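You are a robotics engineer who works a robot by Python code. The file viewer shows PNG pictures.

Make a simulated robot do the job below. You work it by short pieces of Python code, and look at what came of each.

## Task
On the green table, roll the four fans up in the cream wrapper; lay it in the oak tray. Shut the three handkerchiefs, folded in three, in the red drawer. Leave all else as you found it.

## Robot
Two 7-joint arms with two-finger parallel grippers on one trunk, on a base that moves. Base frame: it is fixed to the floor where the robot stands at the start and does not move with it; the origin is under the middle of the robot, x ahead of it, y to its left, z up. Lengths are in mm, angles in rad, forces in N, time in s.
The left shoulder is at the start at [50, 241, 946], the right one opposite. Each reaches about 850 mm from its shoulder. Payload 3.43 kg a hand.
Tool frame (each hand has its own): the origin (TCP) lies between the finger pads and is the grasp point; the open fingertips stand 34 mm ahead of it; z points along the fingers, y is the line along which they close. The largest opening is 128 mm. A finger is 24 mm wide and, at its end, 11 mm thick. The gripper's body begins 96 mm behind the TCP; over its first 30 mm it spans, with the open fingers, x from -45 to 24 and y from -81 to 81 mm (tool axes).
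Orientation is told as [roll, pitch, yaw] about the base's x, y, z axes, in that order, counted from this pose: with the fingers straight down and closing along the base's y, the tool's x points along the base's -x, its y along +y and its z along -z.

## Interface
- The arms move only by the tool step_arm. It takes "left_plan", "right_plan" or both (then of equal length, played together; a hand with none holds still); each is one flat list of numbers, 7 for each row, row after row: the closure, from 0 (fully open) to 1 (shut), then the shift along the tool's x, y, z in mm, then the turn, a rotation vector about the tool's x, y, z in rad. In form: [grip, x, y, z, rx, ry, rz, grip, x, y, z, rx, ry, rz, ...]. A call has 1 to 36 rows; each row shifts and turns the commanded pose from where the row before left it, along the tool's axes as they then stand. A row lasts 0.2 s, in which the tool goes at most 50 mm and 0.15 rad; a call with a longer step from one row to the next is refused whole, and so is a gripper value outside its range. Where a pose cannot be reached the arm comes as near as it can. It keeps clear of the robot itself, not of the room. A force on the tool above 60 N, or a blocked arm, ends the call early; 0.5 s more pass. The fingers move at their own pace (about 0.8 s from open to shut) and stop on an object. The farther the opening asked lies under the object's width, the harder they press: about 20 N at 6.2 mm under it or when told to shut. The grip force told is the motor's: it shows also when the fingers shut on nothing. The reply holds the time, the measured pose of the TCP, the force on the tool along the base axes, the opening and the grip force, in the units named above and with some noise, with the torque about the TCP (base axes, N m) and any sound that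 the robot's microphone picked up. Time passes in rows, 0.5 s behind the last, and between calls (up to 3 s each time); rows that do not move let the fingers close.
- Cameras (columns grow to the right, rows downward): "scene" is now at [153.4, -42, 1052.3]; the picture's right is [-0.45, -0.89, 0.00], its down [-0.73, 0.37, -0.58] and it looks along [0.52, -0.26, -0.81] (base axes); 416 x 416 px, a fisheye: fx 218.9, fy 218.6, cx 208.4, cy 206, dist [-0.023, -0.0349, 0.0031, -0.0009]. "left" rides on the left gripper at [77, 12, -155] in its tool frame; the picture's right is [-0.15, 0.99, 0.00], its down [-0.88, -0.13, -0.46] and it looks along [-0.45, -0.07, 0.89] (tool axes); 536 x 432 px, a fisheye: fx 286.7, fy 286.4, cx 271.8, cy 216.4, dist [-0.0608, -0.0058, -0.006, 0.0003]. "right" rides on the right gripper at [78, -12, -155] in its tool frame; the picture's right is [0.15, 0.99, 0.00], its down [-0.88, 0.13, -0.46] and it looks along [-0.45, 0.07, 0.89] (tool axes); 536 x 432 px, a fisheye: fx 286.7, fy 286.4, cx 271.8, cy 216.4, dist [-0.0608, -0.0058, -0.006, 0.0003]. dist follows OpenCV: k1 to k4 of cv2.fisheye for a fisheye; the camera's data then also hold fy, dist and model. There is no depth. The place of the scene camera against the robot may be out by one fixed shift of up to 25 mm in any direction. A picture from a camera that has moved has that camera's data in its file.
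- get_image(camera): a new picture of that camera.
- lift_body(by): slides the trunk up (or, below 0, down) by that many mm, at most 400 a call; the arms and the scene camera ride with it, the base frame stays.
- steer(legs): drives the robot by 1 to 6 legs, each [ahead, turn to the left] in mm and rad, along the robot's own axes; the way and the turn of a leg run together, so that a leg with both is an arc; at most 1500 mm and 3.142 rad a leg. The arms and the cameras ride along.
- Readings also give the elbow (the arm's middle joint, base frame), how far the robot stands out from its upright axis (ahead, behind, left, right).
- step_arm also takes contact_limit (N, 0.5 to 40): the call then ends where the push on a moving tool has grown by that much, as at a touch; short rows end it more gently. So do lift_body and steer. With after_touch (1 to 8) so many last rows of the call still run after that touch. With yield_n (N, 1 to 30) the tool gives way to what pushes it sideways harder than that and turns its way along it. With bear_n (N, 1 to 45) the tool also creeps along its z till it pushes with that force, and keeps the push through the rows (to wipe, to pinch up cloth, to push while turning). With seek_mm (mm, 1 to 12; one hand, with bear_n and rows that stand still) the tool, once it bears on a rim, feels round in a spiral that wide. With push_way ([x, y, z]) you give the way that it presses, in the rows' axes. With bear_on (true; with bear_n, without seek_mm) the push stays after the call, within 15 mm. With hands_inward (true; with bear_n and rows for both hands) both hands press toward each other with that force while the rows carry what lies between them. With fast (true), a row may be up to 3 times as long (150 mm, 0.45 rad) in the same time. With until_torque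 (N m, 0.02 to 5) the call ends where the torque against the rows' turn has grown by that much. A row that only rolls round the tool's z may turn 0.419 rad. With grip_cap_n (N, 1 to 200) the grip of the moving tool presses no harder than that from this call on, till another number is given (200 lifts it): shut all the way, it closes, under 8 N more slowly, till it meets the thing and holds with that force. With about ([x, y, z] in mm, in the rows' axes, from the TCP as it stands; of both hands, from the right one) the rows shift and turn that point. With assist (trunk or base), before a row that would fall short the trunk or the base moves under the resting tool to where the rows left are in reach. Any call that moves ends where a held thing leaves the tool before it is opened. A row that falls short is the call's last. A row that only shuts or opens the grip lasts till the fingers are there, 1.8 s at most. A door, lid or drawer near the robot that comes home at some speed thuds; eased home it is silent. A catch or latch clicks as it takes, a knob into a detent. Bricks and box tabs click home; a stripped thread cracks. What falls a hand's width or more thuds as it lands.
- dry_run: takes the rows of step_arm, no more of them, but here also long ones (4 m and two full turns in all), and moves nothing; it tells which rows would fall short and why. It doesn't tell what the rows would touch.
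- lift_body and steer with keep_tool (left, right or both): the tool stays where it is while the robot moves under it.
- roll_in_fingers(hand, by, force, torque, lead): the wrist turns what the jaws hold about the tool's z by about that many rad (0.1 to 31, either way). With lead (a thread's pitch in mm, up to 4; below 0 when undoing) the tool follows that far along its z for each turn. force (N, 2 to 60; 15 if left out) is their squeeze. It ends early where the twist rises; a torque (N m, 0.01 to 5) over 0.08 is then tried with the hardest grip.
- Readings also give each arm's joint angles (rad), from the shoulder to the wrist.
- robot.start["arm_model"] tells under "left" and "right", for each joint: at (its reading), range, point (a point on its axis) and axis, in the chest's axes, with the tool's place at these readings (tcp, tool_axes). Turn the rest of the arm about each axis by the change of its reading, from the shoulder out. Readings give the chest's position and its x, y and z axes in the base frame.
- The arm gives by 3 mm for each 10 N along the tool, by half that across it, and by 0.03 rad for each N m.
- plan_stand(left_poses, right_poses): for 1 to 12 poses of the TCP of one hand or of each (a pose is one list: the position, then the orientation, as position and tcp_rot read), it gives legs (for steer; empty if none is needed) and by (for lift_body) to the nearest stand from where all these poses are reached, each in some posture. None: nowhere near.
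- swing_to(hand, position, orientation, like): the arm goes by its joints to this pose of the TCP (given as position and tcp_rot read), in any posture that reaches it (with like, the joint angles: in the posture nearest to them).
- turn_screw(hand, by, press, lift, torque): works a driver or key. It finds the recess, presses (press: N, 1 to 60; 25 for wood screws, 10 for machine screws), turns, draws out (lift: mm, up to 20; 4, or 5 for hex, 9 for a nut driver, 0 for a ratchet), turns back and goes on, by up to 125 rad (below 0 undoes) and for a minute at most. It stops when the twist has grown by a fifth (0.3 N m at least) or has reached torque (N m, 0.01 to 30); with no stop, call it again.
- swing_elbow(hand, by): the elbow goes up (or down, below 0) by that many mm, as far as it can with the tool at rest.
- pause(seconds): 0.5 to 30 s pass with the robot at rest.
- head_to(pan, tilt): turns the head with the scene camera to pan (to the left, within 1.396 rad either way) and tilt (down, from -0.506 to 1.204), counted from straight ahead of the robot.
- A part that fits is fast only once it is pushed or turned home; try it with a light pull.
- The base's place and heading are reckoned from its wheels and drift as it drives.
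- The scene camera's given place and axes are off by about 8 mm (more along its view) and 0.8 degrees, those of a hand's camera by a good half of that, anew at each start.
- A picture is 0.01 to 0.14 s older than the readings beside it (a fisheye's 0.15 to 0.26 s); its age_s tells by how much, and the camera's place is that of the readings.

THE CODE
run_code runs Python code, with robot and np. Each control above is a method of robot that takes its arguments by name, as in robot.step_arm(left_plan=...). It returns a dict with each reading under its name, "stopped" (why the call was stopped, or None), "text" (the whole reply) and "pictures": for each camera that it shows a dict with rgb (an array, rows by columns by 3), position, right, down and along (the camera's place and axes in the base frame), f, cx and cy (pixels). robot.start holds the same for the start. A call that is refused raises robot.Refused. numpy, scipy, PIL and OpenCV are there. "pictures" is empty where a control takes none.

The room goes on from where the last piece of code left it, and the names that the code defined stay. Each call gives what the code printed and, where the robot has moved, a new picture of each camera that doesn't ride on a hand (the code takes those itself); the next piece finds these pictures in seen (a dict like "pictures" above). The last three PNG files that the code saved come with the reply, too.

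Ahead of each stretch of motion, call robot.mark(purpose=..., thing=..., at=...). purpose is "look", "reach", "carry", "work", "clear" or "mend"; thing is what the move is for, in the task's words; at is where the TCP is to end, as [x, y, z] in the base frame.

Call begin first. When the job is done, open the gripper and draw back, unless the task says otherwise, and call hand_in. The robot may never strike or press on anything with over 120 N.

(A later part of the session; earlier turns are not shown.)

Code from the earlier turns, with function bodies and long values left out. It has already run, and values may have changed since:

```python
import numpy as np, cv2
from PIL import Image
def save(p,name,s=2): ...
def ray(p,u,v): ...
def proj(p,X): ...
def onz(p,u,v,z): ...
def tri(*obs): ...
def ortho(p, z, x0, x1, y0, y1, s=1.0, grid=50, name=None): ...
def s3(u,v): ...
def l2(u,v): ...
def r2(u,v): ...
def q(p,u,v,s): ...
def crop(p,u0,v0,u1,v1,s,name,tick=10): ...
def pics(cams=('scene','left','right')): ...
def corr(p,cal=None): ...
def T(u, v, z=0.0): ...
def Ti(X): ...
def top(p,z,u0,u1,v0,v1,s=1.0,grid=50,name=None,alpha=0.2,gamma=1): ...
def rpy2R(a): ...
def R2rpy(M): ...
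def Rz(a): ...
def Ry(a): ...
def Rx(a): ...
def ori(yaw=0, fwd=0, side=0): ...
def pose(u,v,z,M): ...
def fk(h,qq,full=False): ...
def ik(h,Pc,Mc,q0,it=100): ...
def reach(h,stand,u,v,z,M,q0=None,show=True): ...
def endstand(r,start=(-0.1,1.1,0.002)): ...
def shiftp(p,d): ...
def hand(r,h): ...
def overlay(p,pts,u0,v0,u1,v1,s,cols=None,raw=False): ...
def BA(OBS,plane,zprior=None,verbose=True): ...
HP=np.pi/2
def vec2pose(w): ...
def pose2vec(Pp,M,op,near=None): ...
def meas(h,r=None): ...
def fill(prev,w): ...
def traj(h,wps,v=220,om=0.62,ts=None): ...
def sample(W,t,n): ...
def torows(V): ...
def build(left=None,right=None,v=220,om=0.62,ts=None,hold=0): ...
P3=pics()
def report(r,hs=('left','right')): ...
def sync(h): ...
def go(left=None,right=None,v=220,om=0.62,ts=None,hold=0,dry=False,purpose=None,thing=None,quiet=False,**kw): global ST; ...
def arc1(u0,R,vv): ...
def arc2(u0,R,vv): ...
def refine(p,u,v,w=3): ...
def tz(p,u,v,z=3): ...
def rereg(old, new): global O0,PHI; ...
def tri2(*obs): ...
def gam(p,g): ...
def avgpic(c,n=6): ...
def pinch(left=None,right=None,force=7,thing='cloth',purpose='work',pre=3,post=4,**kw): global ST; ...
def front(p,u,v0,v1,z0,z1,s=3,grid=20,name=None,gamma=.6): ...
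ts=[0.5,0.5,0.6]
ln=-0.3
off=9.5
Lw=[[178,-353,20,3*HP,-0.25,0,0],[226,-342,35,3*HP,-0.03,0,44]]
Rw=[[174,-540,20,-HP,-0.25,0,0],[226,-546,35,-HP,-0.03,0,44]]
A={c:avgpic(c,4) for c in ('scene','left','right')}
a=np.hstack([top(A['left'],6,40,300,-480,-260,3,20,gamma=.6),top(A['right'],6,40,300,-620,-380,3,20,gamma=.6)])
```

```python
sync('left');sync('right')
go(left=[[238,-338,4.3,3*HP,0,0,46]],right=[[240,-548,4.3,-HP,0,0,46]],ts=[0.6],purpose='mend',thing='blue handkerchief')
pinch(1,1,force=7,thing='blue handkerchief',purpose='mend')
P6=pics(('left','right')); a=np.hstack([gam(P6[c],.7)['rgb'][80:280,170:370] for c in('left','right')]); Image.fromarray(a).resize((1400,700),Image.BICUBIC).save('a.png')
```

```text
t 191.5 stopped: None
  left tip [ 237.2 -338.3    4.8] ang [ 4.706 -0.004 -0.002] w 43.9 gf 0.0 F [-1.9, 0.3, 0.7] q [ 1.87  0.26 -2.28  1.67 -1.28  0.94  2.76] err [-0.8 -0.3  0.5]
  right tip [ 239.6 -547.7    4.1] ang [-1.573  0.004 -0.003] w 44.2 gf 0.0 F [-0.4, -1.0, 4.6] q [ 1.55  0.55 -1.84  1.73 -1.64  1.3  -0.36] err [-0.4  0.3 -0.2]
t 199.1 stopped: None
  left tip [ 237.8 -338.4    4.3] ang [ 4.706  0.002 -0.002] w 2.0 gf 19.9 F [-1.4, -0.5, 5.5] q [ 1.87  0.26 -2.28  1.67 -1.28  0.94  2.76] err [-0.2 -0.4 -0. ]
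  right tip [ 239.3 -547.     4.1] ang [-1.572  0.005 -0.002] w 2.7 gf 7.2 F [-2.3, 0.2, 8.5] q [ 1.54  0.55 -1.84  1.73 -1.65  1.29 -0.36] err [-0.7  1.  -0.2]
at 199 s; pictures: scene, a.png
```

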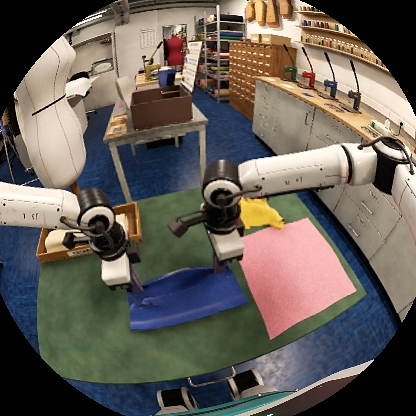

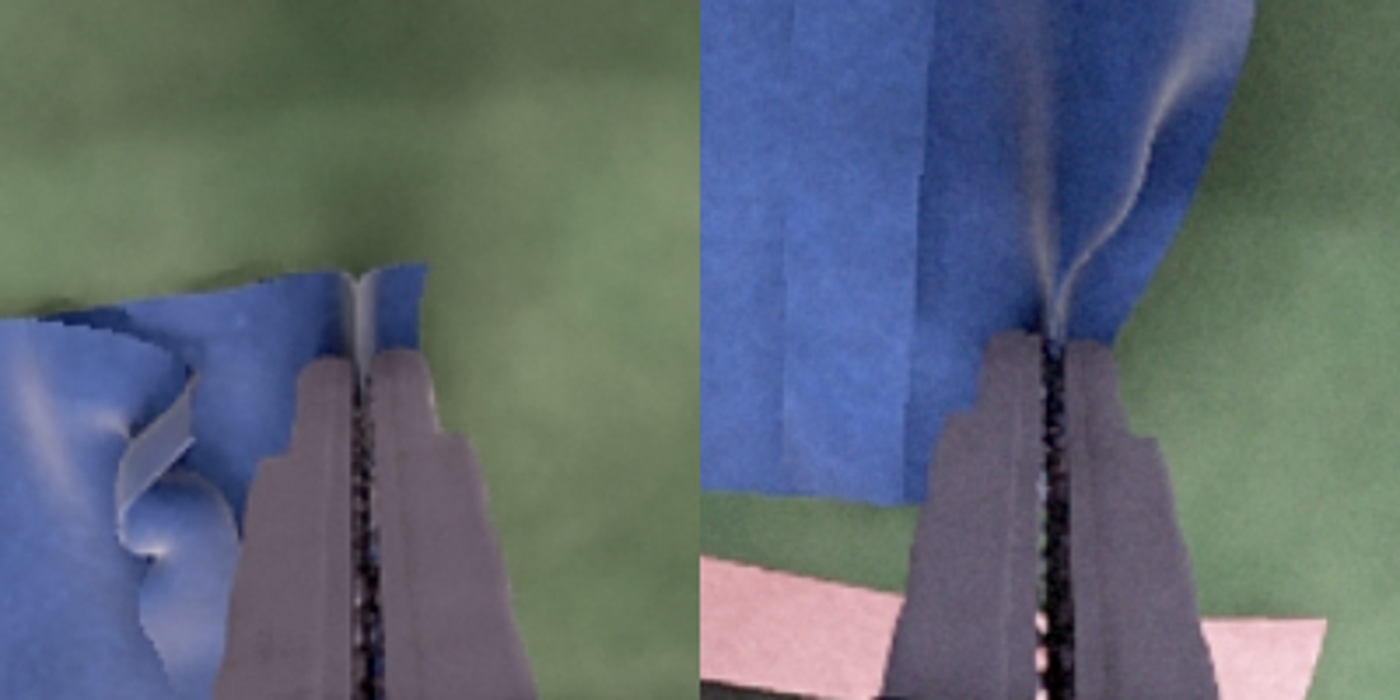

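```python
Lw=[[225,-336,70,3*HP,-0.02,0],[170,-290,240,3*HP,-0.15,0],[70,-150,275,3*HP,-0.33,0.08],[12,-62,272,3*HP,-0.42,0.1]]
Rw=[[226,-544,70,-HP,-0.02,0],[170,-498,240,-HP,-0.15,0.03],[70,-358,275,-HP,-0.33,0.16],[12,-270,272,-HP,-0.42,0.22]]
ts=[0.6,1.1,1.1,1.0]
ok=go(left=Lw,right=Rw,ts=ts,dry=True)
Lw2=Lw+[[14,-62,236,3*HP,-0.4,0.1],[90,-62,175,3*HP,-0.25,0.1],[180,-62,85,3*HP,-0.1,0.1],[243,-62,12,3*HP,0,0.1]]
Rw2=Rw+[[14,-270,236,-HP,-0.4,0.22],[90,-270,175,-HP,-0.25,0.22],[180,-270,85,-HP,-0.1,0.22],[243,-270,12,-HP,0,0.22]]
ok2=go(left=Lw2,right=Rw2,ts=ts+[0.4,0.7,0.8,0.8],dry=True)
if ok and ok2:
    go(left=Lw,right=Rw,ts=ts,purpose='mend',thing='blue handkerchief')
    P6=pics(); save(gam(P6['left'],.8),'left.png'); save(gam(P6['right'],.8),'right.png'); save(gam(P6['scene'],.8),'scene.png',3)
```

```text
19 rows; every row is in reach
33 rows; every row is in reach
t 203.4 stopped: None
  left tip [ 11.1 -63.3 269.1] ang [ 4.719 -0.418  0.1  ] w 2.0 gf 20.2 F [-1.9, -1.3, -1.0] q [ 2.83  1.2  -2.48  2.13 -0.87  2.01  2.37] err [-0.9 -1.3 -2.9]
  right tip [  12.7 -271.2  269.8] ang [-1.57  -0.422  0.221] w 2.7 gf 6.5 F [0.3, 0.0, 0.8] q [ 1.9  -0.05 -1.44  1.58 -0.85  1.4   0.14] err [ 0.7 -1.2 -2.2]
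at 204 s; pictures: scene, left.png, right.png, scene.png
```

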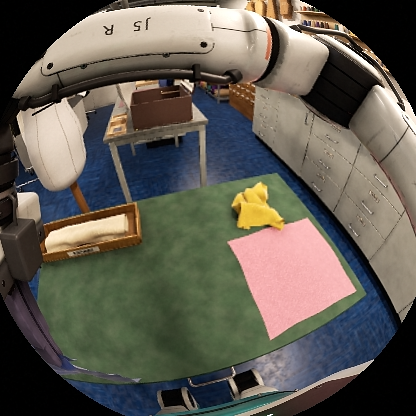

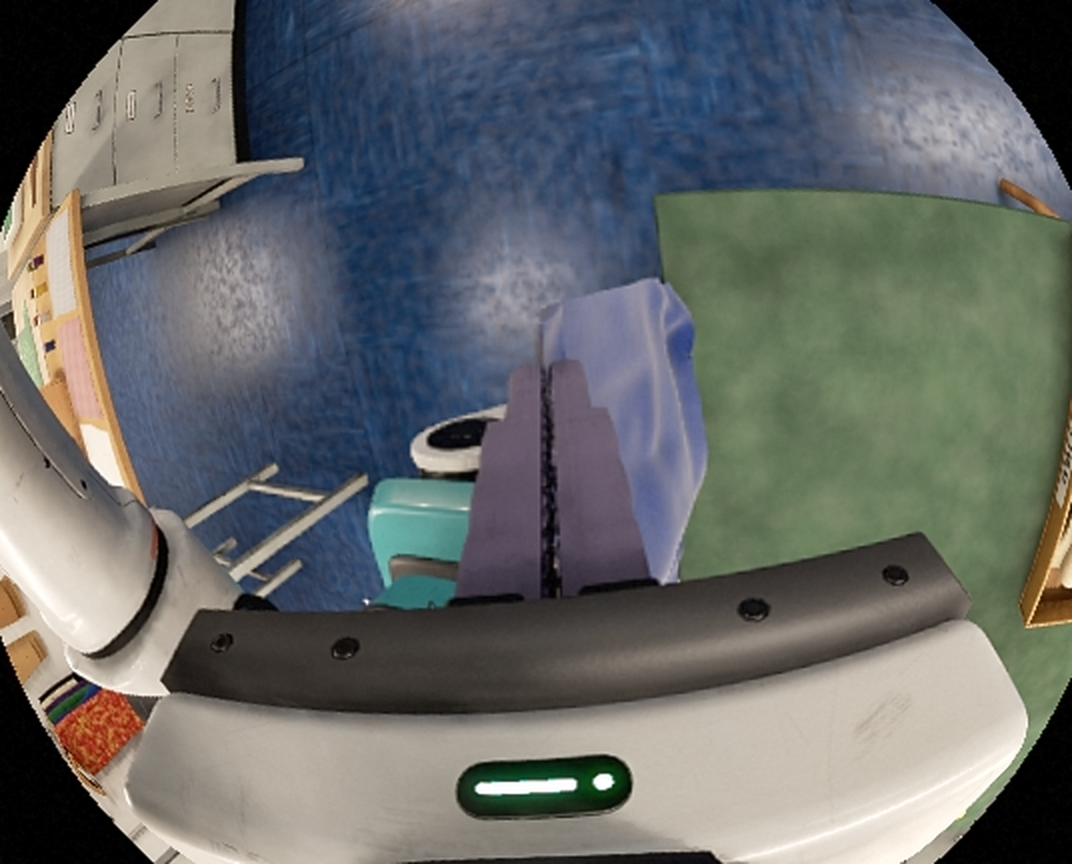

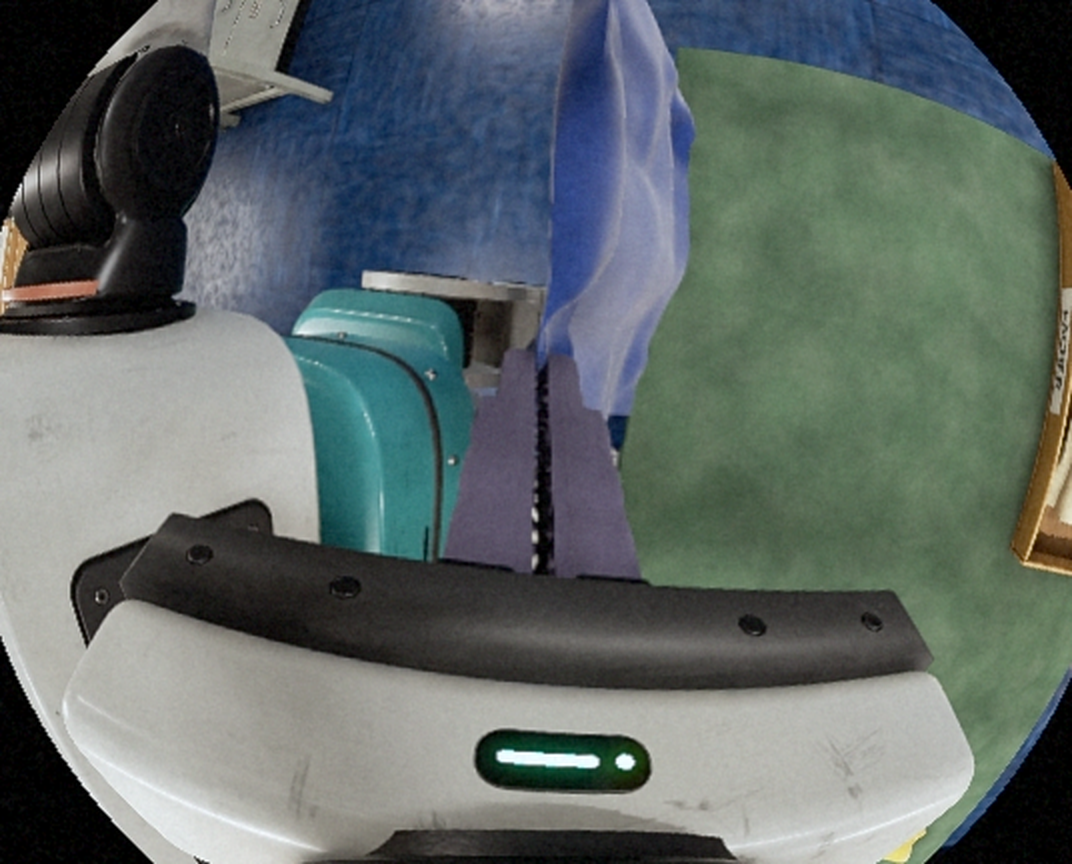

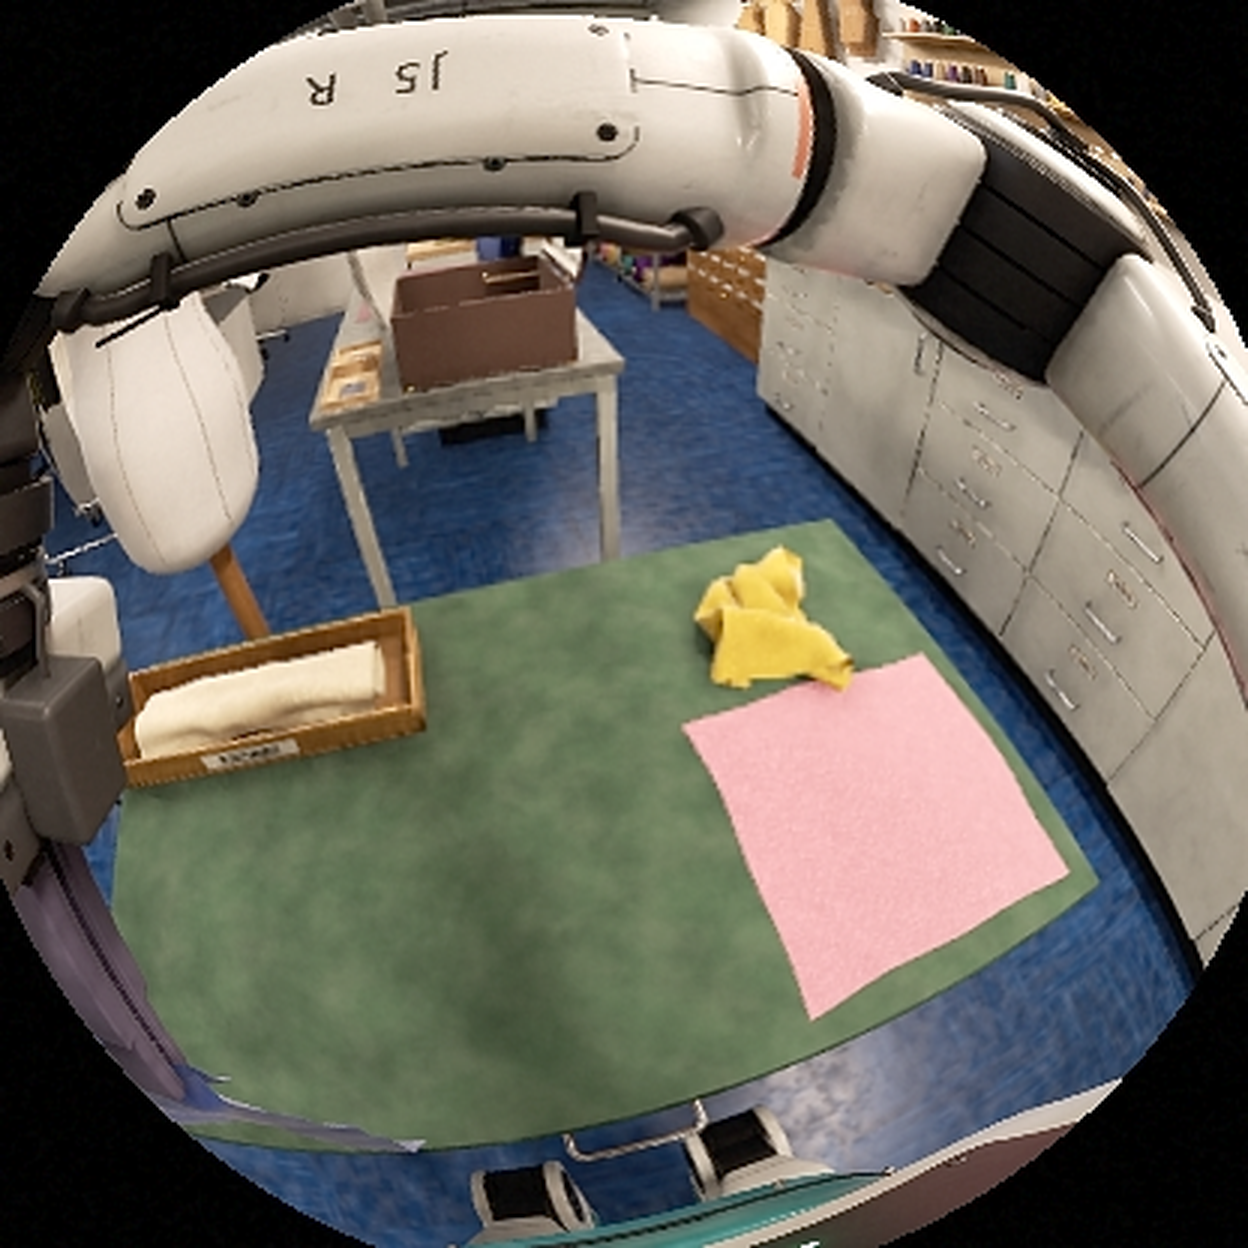

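```python
sync('left');sync('right')
Lw2=[[26,-62,238,3*HP,-0.38,0.1],[95,-62,180,3*HP,-0.25,0.1],[185,-62,90,3*HP,-0.1,0.08],[252,-62,13,3*HP,0,0.05]]
Rw2=[[26,-270,238,-HP,-0.38,0.22],[95,-270,180,-HP,-0.25,0.22],[185,-270,90,-HP,-0.1,0.22],[252,-270,14,-HP,0,0.24]]
ts=[0.6,0.8,0.9,0.9]
if go(left=Lw2,right=Rw2,ts=ts,dry=True):
    go(left=Lw2,right=Rw2,ts=ts,purpose='mend',thing='blue handkerchief')
    A={c:avgpic(c,3) for c in ('scene','left','right')}
    top(A['scene'],5,-30,330,-340,20,3,20,'c.png',gamma=.6)
    a=np.hstack([top(A['left'],5,-30,330,-200,20,3,20,gamma=.6),top(A['right'],5,-30,330,-340,-100,3,20,gamma=.6)]); Image.fromarray(a).save('a.png')
```

```text
16 rows; every row is in reach
t 208.5 stopped: None
  left tip [251.9 -63.2  13.9] ang [ 4.711 -0.002  0.051] w 2.0 gf 20.8 F [-0.9, 0.3, 5.2] q [ 1.77  1.   -2.12  1.68 -1.54  1.21  2.21] err [-0.1 -1.2  0.9]
  right tip [ 252.1 -270.3   13.6] ang [-1.573  0.002  0.241] w 2.7 gf 6.7 F [-0.2, 1.0, 0.3] q [ 1.54 -0.13 -1.86  1.14 -1.4   1.07 -0.34] err [ 0.1 -0.3 -0.4]
at 209 s; pictures: scene, c.png, a.png
```

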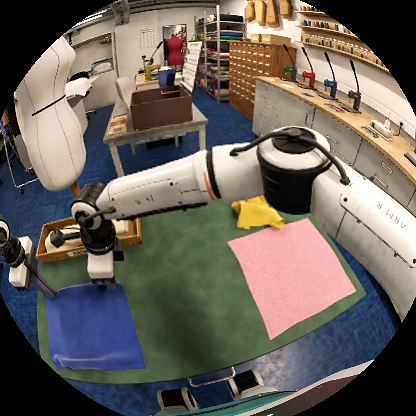

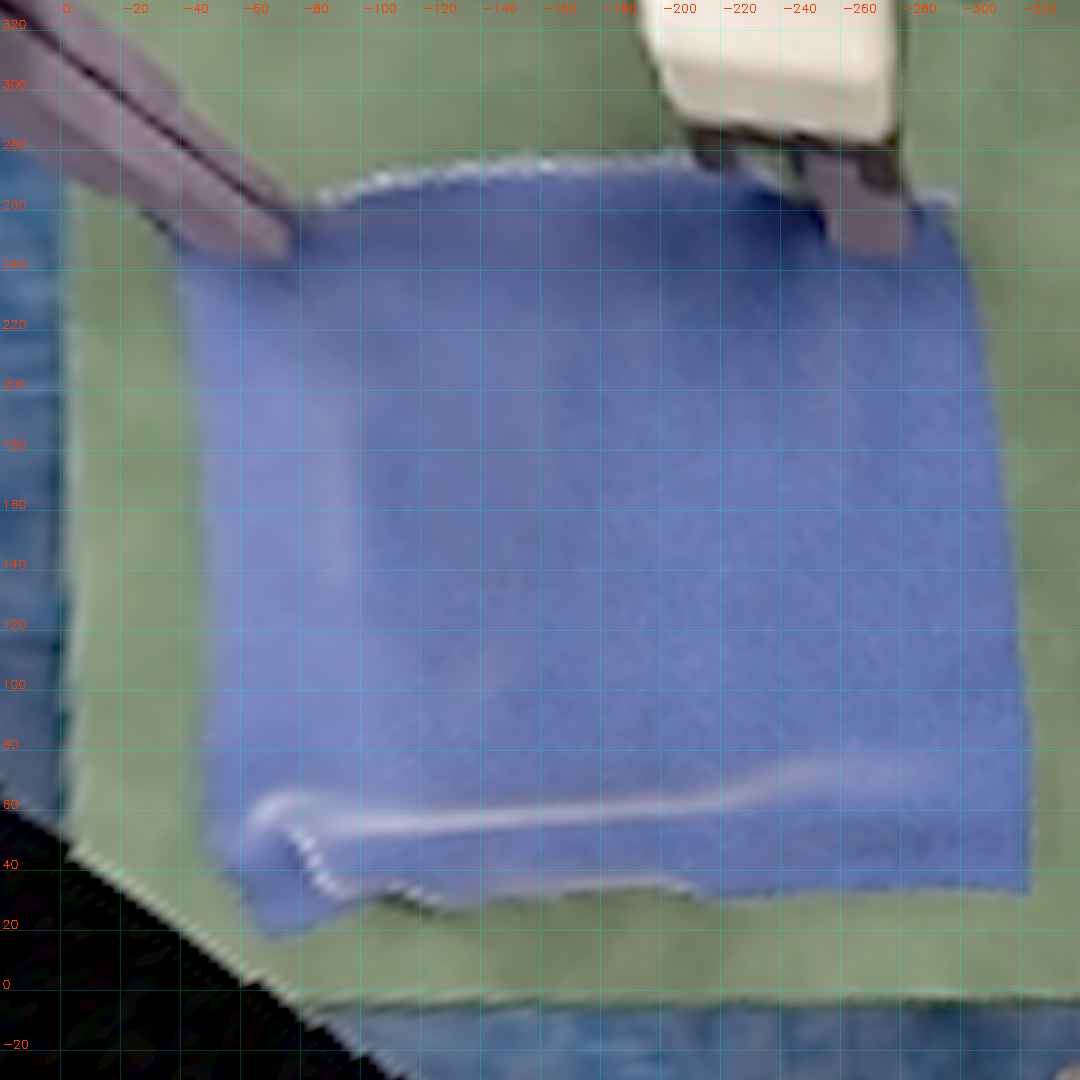

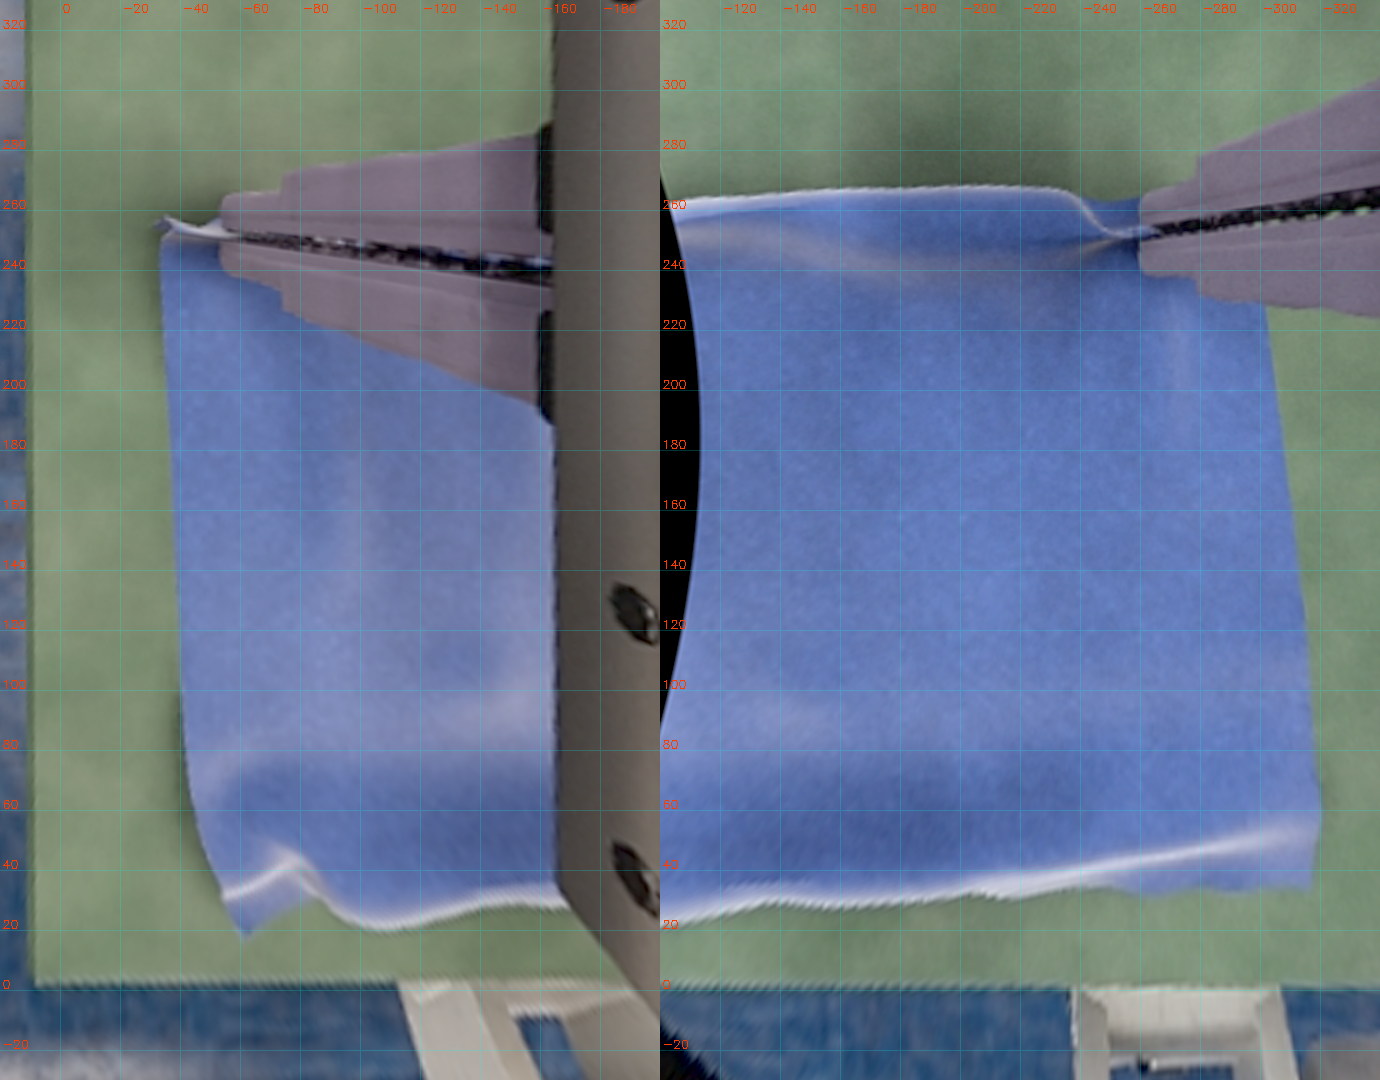

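```python
sync('left');sync('right')
Lw=[[253,-63,4.6,3*HP,0,0,0],[273,-63,4.6,3*HP,0,0,42],[278,-66,45,3*HP,0,0,44]]
Rw=[[253,-270,6.6,-HP,0,0.2,0],[273,-270,6.6,-HP,0,0.2,42],[278,-274,45,-HP,0,0.2,44]]
ts=[0.5,0.9,0.6]
if go(left=Lw,right=Rw,ts=ts,dry=True):
    go(left=Lw[:1],right=Rw[:1],ts=ts[:1],purpose='mend',thing='blue handkerchief')
    go(left=[[273,-63,4.6,3*HP,0,0,42],[None]*7],right=[[273,-270,6.6,-HP,0,0.2,42],[None]*7],ts=[0.8,0.2],purpose='clear',thing='blue handkerchief')
    # on toward the yellow handkerchief
    Lw=[[278,-66,45,3*HP,0,0,44],[270,-120,110],[265,-200,130]]
    Rw=[[278,-274,45,-HP,0,0.2,44],[320,-480,130,-HP,0,0.05],[375,-745,120,-HP,0,0]]
    go(left=Lw,right=Rw,ts=[0.5,1.1,1.3],purpose='reach',thing='yellow handkerchief')
    A={c:avgpic(c,4) for c in ('scene','left','right')}
    top(A['scene'],5,-30,330,-340,20,3,20,'c.png',gamma=.6); save(A['right'],'right.png'); top(A['right'],15,280,520,-860,-620,5,20,'a.png',gamma=1.4)
```

```text
10 rows; every row is in reach
t 209.6 stopped: None
  left tip [252.8 -62.6   4.8] ang [ 4.708 -0.002  0.002] w 2.0 gf 19.9 F [-1.4, -0.8, 5.5] q [ 1.74  1.02 -2.11  1.65 -1.51  1.18  2.15] err [-0.2  0.4  0.2]
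  right tip [ 253.1 -269.6    7.4] ang [-1.572 -0.002  0.199] w 2.7 gf 6.5 F [-0.6, -0.3, 0.6] q [ 1.53 -0.18 -1.87  1.07 -1.39  1.11 -0.35] err [0.1 0.4 0.8]
t 210.7 stopped: None
  left tip [272.  -62.3   4.1] ang [ 4.708 -0.007  0.003] w 42.5 gf 0.2 F [-0.6, 0.4, 3.8] q [ 1.71  0.97 -2.09  1.56 -1.48  1.18  2.11] err [-1.   0.7 -0.5]
  right tip [ 272.7 -268.9    7.2] ang [-1.572 -0.004  0.199] w 42.2 gf 0.1 F [-1.1, 0.5, -0.1] q [ 1.51 -0.21 -1.86  0.95 -1.37  1.13 -0.44] err [-0.3  1.1  0.6]
t 214.2 stopped: None
  left tip [ 264.  -199.2  129.4] ang [ 4.71  -0.002  0.003] w 42.5 gf 0.0 F [0.0, -0.1, 1.1] q [ 1.92  0.76 -1.96  1.72 -1.34  1.4   2.46] err [-1.   0.8 -0.6]
  right tip [ 375.9 -743.7  120.9] ang [-1.566 -0.007  0.004] w 42.2 gf 0.0 F [-0.2, 0.1, -1.1] q [ 1.77  0.67 -1.88  1.09 -1.34  1.48 -1.18] err [0.9 1.3 0.9]
at 214 s; pictures: scene, c.png, right.png, a.png
```

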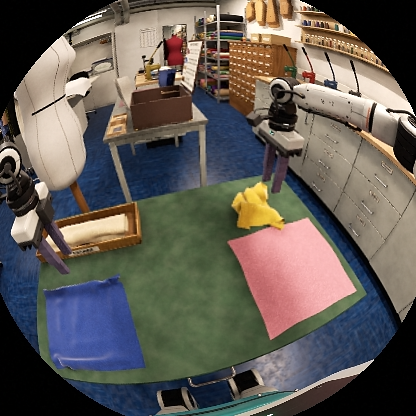

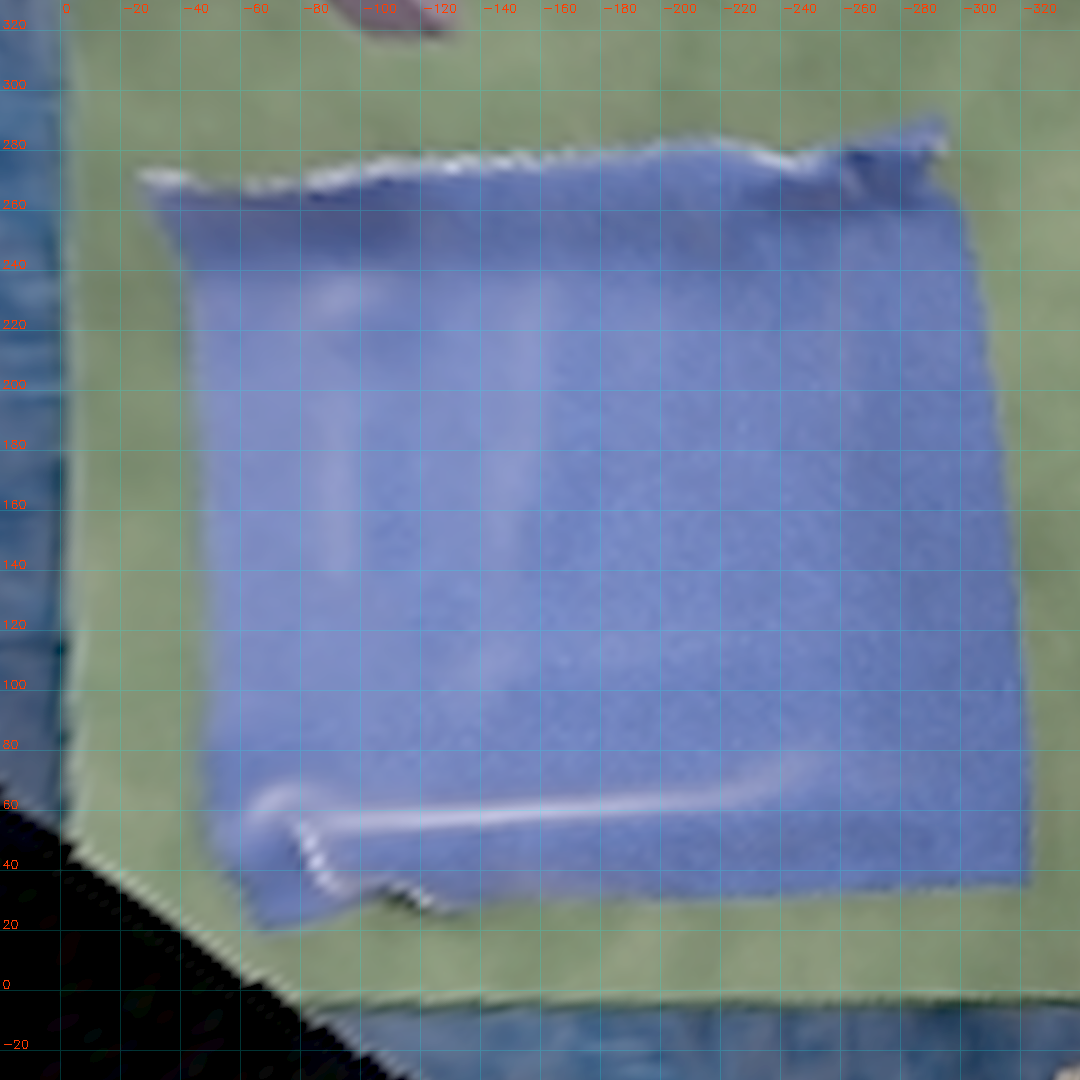

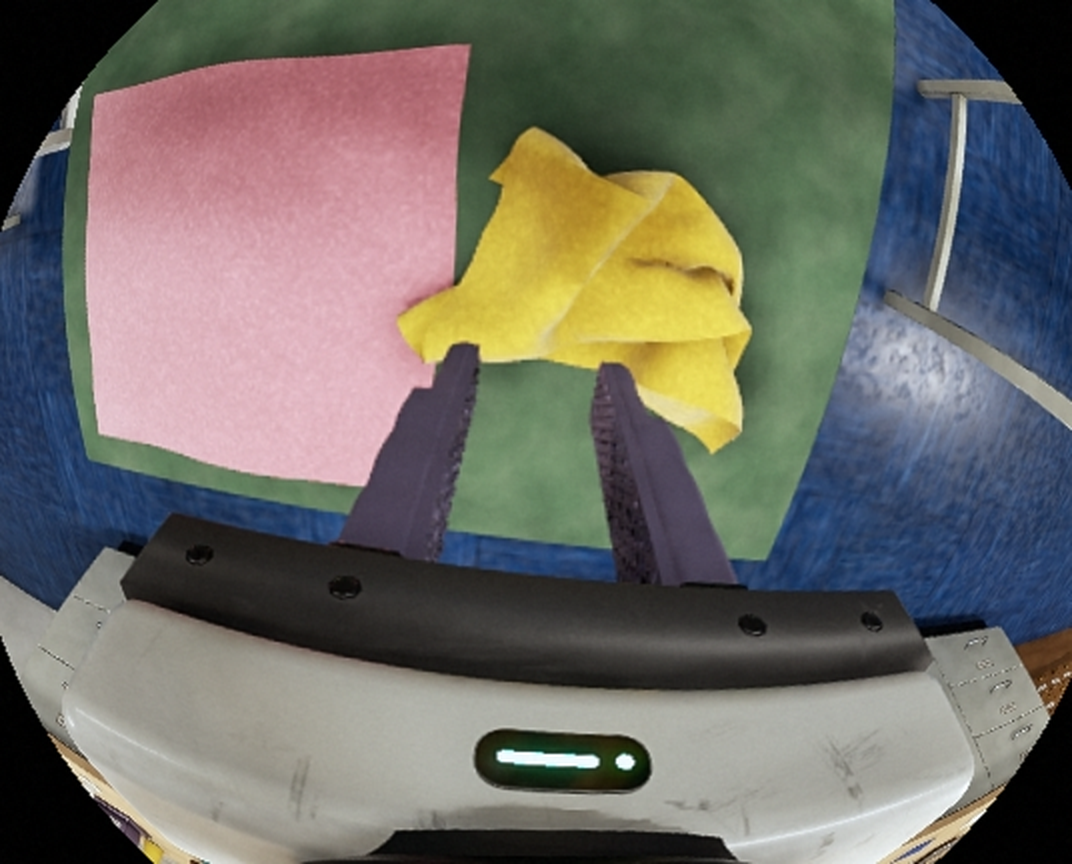

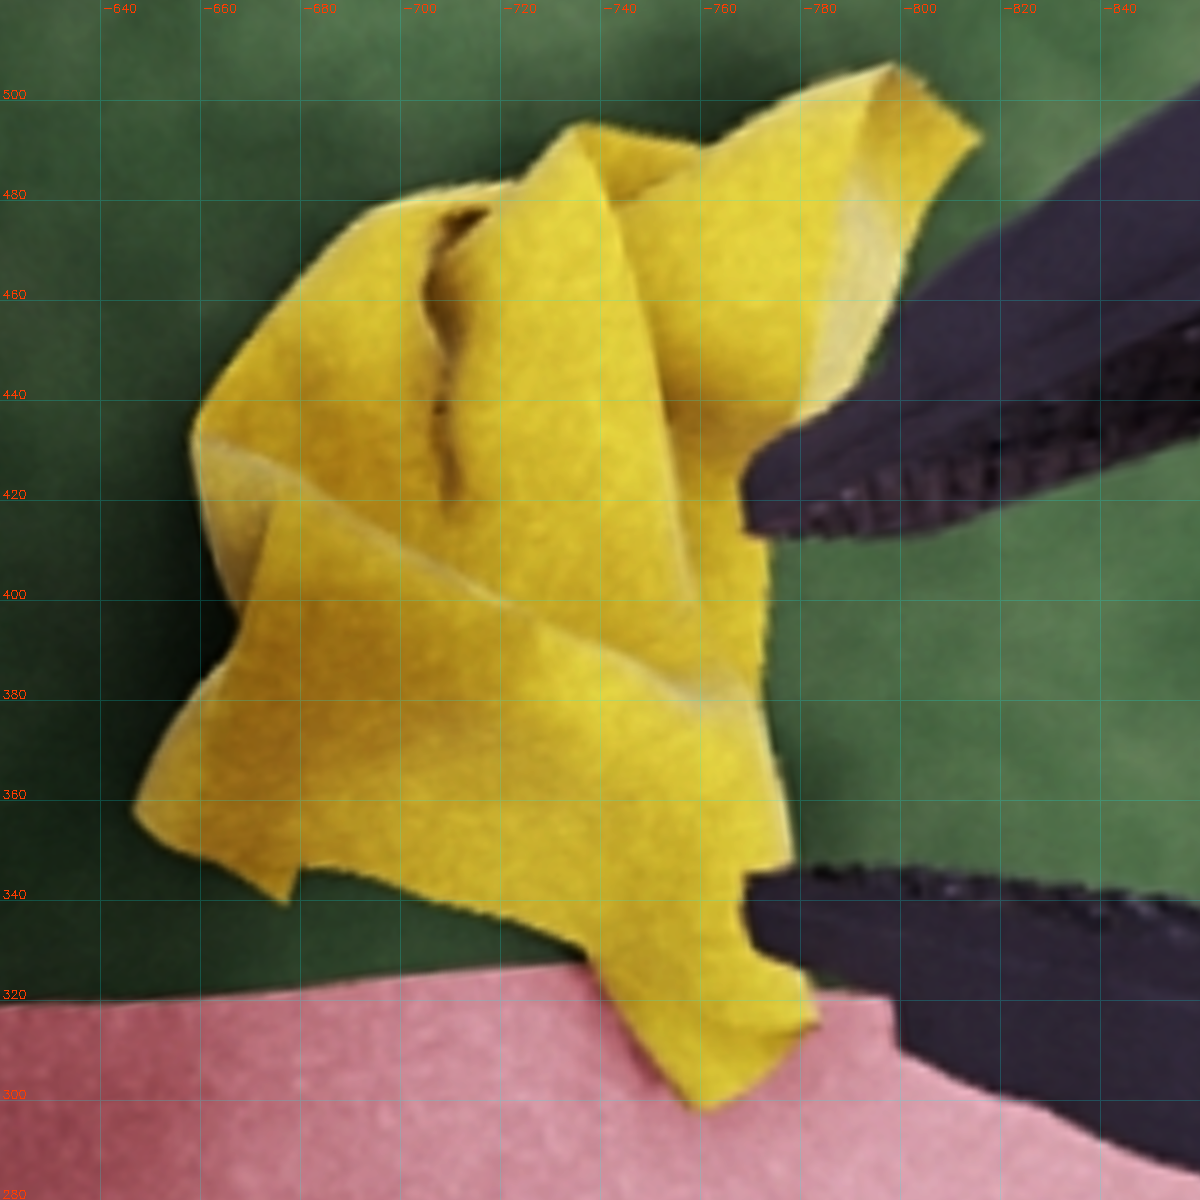

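```python
crop(gam(A['right'],1.5),190,50,390,240,6,'a.png')
crop(gam(A['scene'],1.6),222,175,295,238,14,'b.png')
crop(gam(P3['right'],1.5),45,60,245,235,6,'c.png')
```

```text
at 214 s; pictures: a.png, b.png, c.png
```

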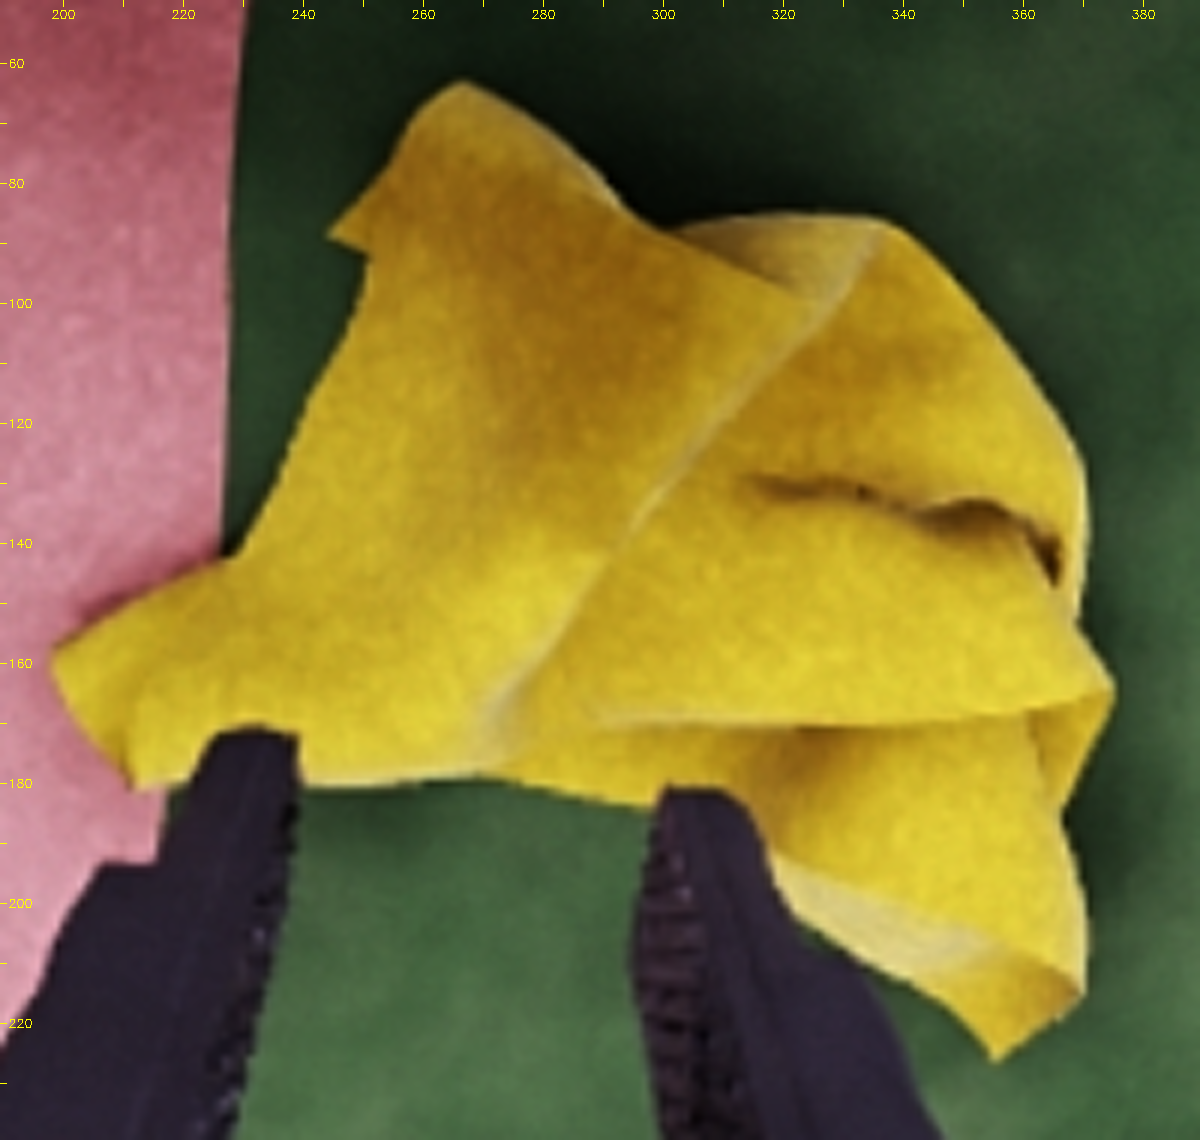

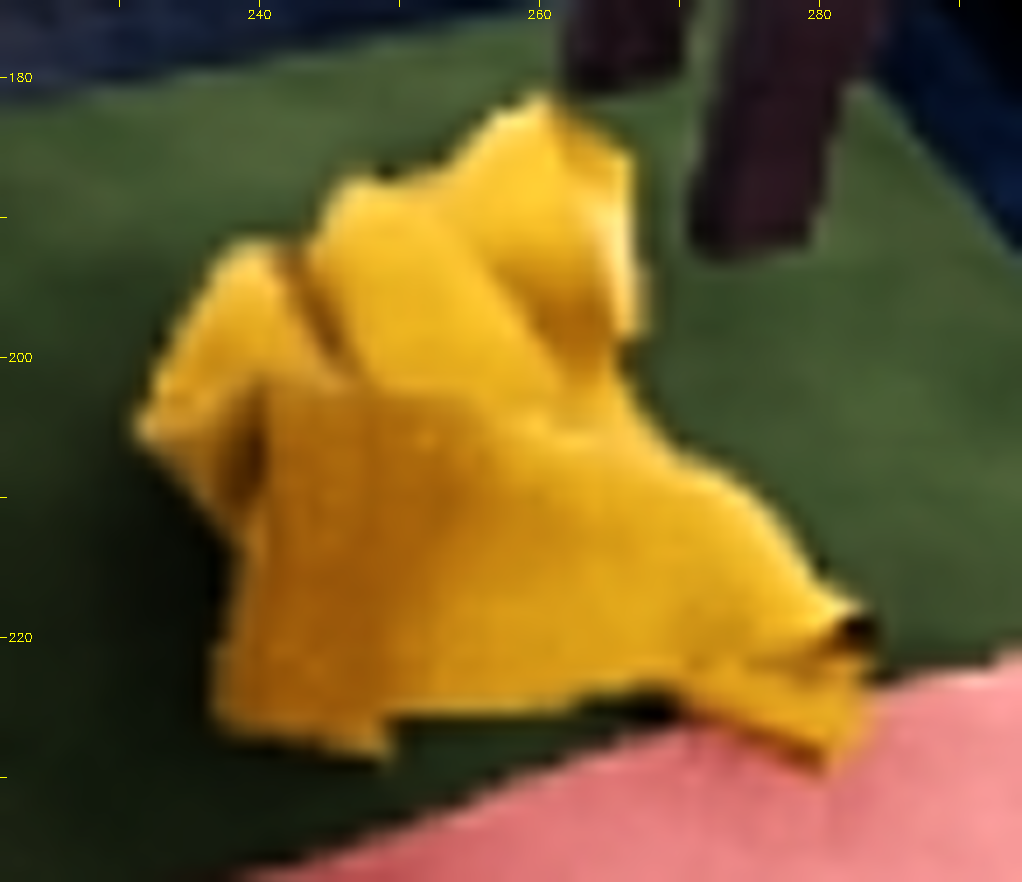

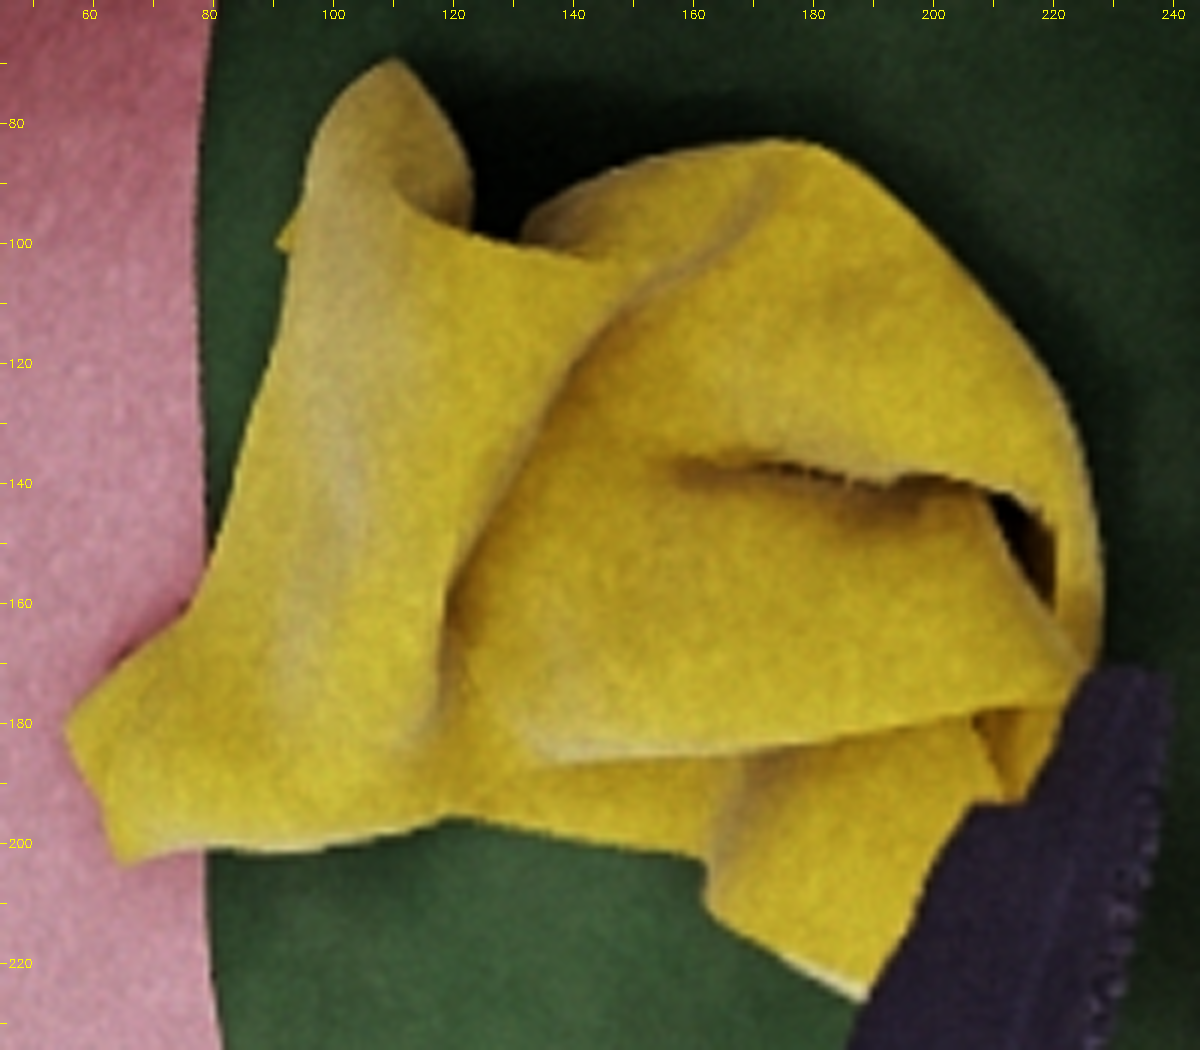

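```python
import inspect,time
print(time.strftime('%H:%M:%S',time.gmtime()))
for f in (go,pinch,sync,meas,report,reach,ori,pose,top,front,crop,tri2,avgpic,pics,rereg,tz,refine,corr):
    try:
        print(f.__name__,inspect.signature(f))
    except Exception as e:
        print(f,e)
A={c:avgpic(c,3) for c in ('scene','left','right')}
save(A['scene'],'s.png',2)
save(A['right'],'r.png',2)
top(A['right'],15,250,578,-560,-910,3,50,'t.png')
```

```text
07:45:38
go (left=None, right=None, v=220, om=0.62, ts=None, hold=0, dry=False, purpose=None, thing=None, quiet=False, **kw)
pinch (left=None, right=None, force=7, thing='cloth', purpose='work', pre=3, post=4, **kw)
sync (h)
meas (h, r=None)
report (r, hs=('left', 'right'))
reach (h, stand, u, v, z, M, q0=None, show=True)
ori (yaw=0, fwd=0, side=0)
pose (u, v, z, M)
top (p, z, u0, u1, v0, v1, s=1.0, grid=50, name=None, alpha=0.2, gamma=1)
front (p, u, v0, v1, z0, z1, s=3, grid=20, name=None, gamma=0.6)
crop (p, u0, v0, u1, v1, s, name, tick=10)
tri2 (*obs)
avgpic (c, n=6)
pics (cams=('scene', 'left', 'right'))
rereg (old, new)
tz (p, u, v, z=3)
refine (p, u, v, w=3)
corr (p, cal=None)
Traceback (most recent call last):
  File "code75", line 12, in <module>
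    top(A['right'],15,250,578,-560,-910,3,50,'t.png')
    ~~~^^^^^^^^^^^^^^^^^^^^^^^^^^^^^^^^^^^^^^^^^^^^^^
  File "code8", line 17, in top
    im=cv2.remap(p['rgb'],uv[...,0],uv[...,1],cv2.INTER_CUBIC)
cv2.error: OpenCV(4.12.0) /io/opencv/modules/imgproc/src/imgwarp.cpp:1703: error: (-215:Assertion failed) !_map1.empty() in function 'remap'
at 214 s; pictures: s.png, r.png
```

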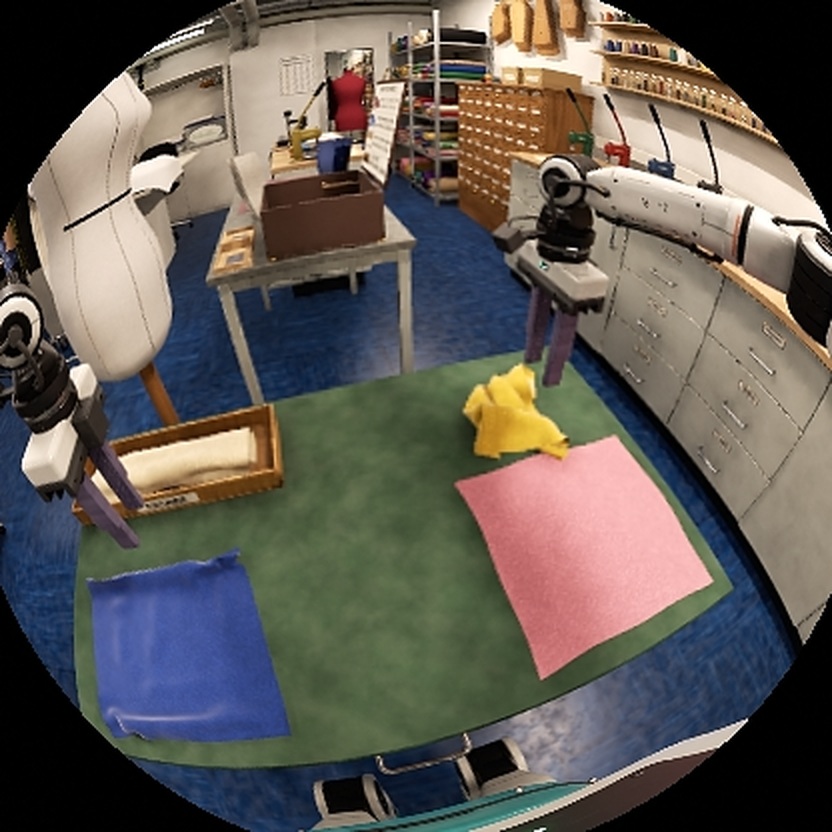

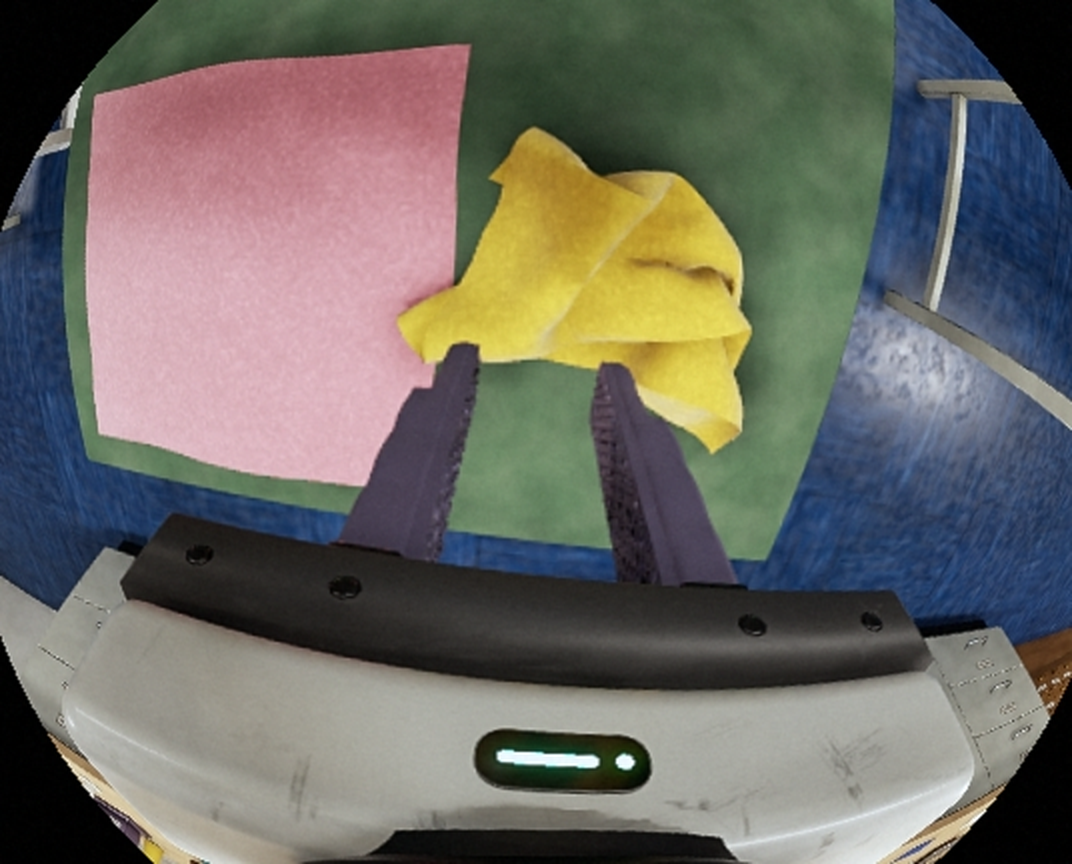

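```python
A={c:avgpic(c,8) for c in ('scene','left','right')}
crop(A['right'],185,50,390,240,5,'r.png')
crop(A['scene'],220,172,295,240,13,'s.png')
top(A['right'],15,250,578,-890,-600,3,50,'t.png')
for a,b in [((355,226),(266.5,185.5)),((198,159),(280.5,229.5)),((212,181),(283.5,219)),((244,90),(249,229))]:
    print(a,b,tri2((A['right'],*a),(A['scene'],*b)))
```

```text
(355, 226) (266.5, 185.5) (array([ 489.8, -811. ,   20.8]), [1.7, 1.7])
(198, 159) (280.5, 229.5) (array([ 298.7, -758.1,   16.6]), [1.0, 1.0])
(212, 181) (283.5, 219) (array([ 319.3, -775.3,   34.3]), [0.6, 0.6])
(244, 90) (249, 229) (array([ 339.1, -677.1,    3.4]), [2.1, 2.1])
at 214 s; pictures: r.png, s.png, t.png
```

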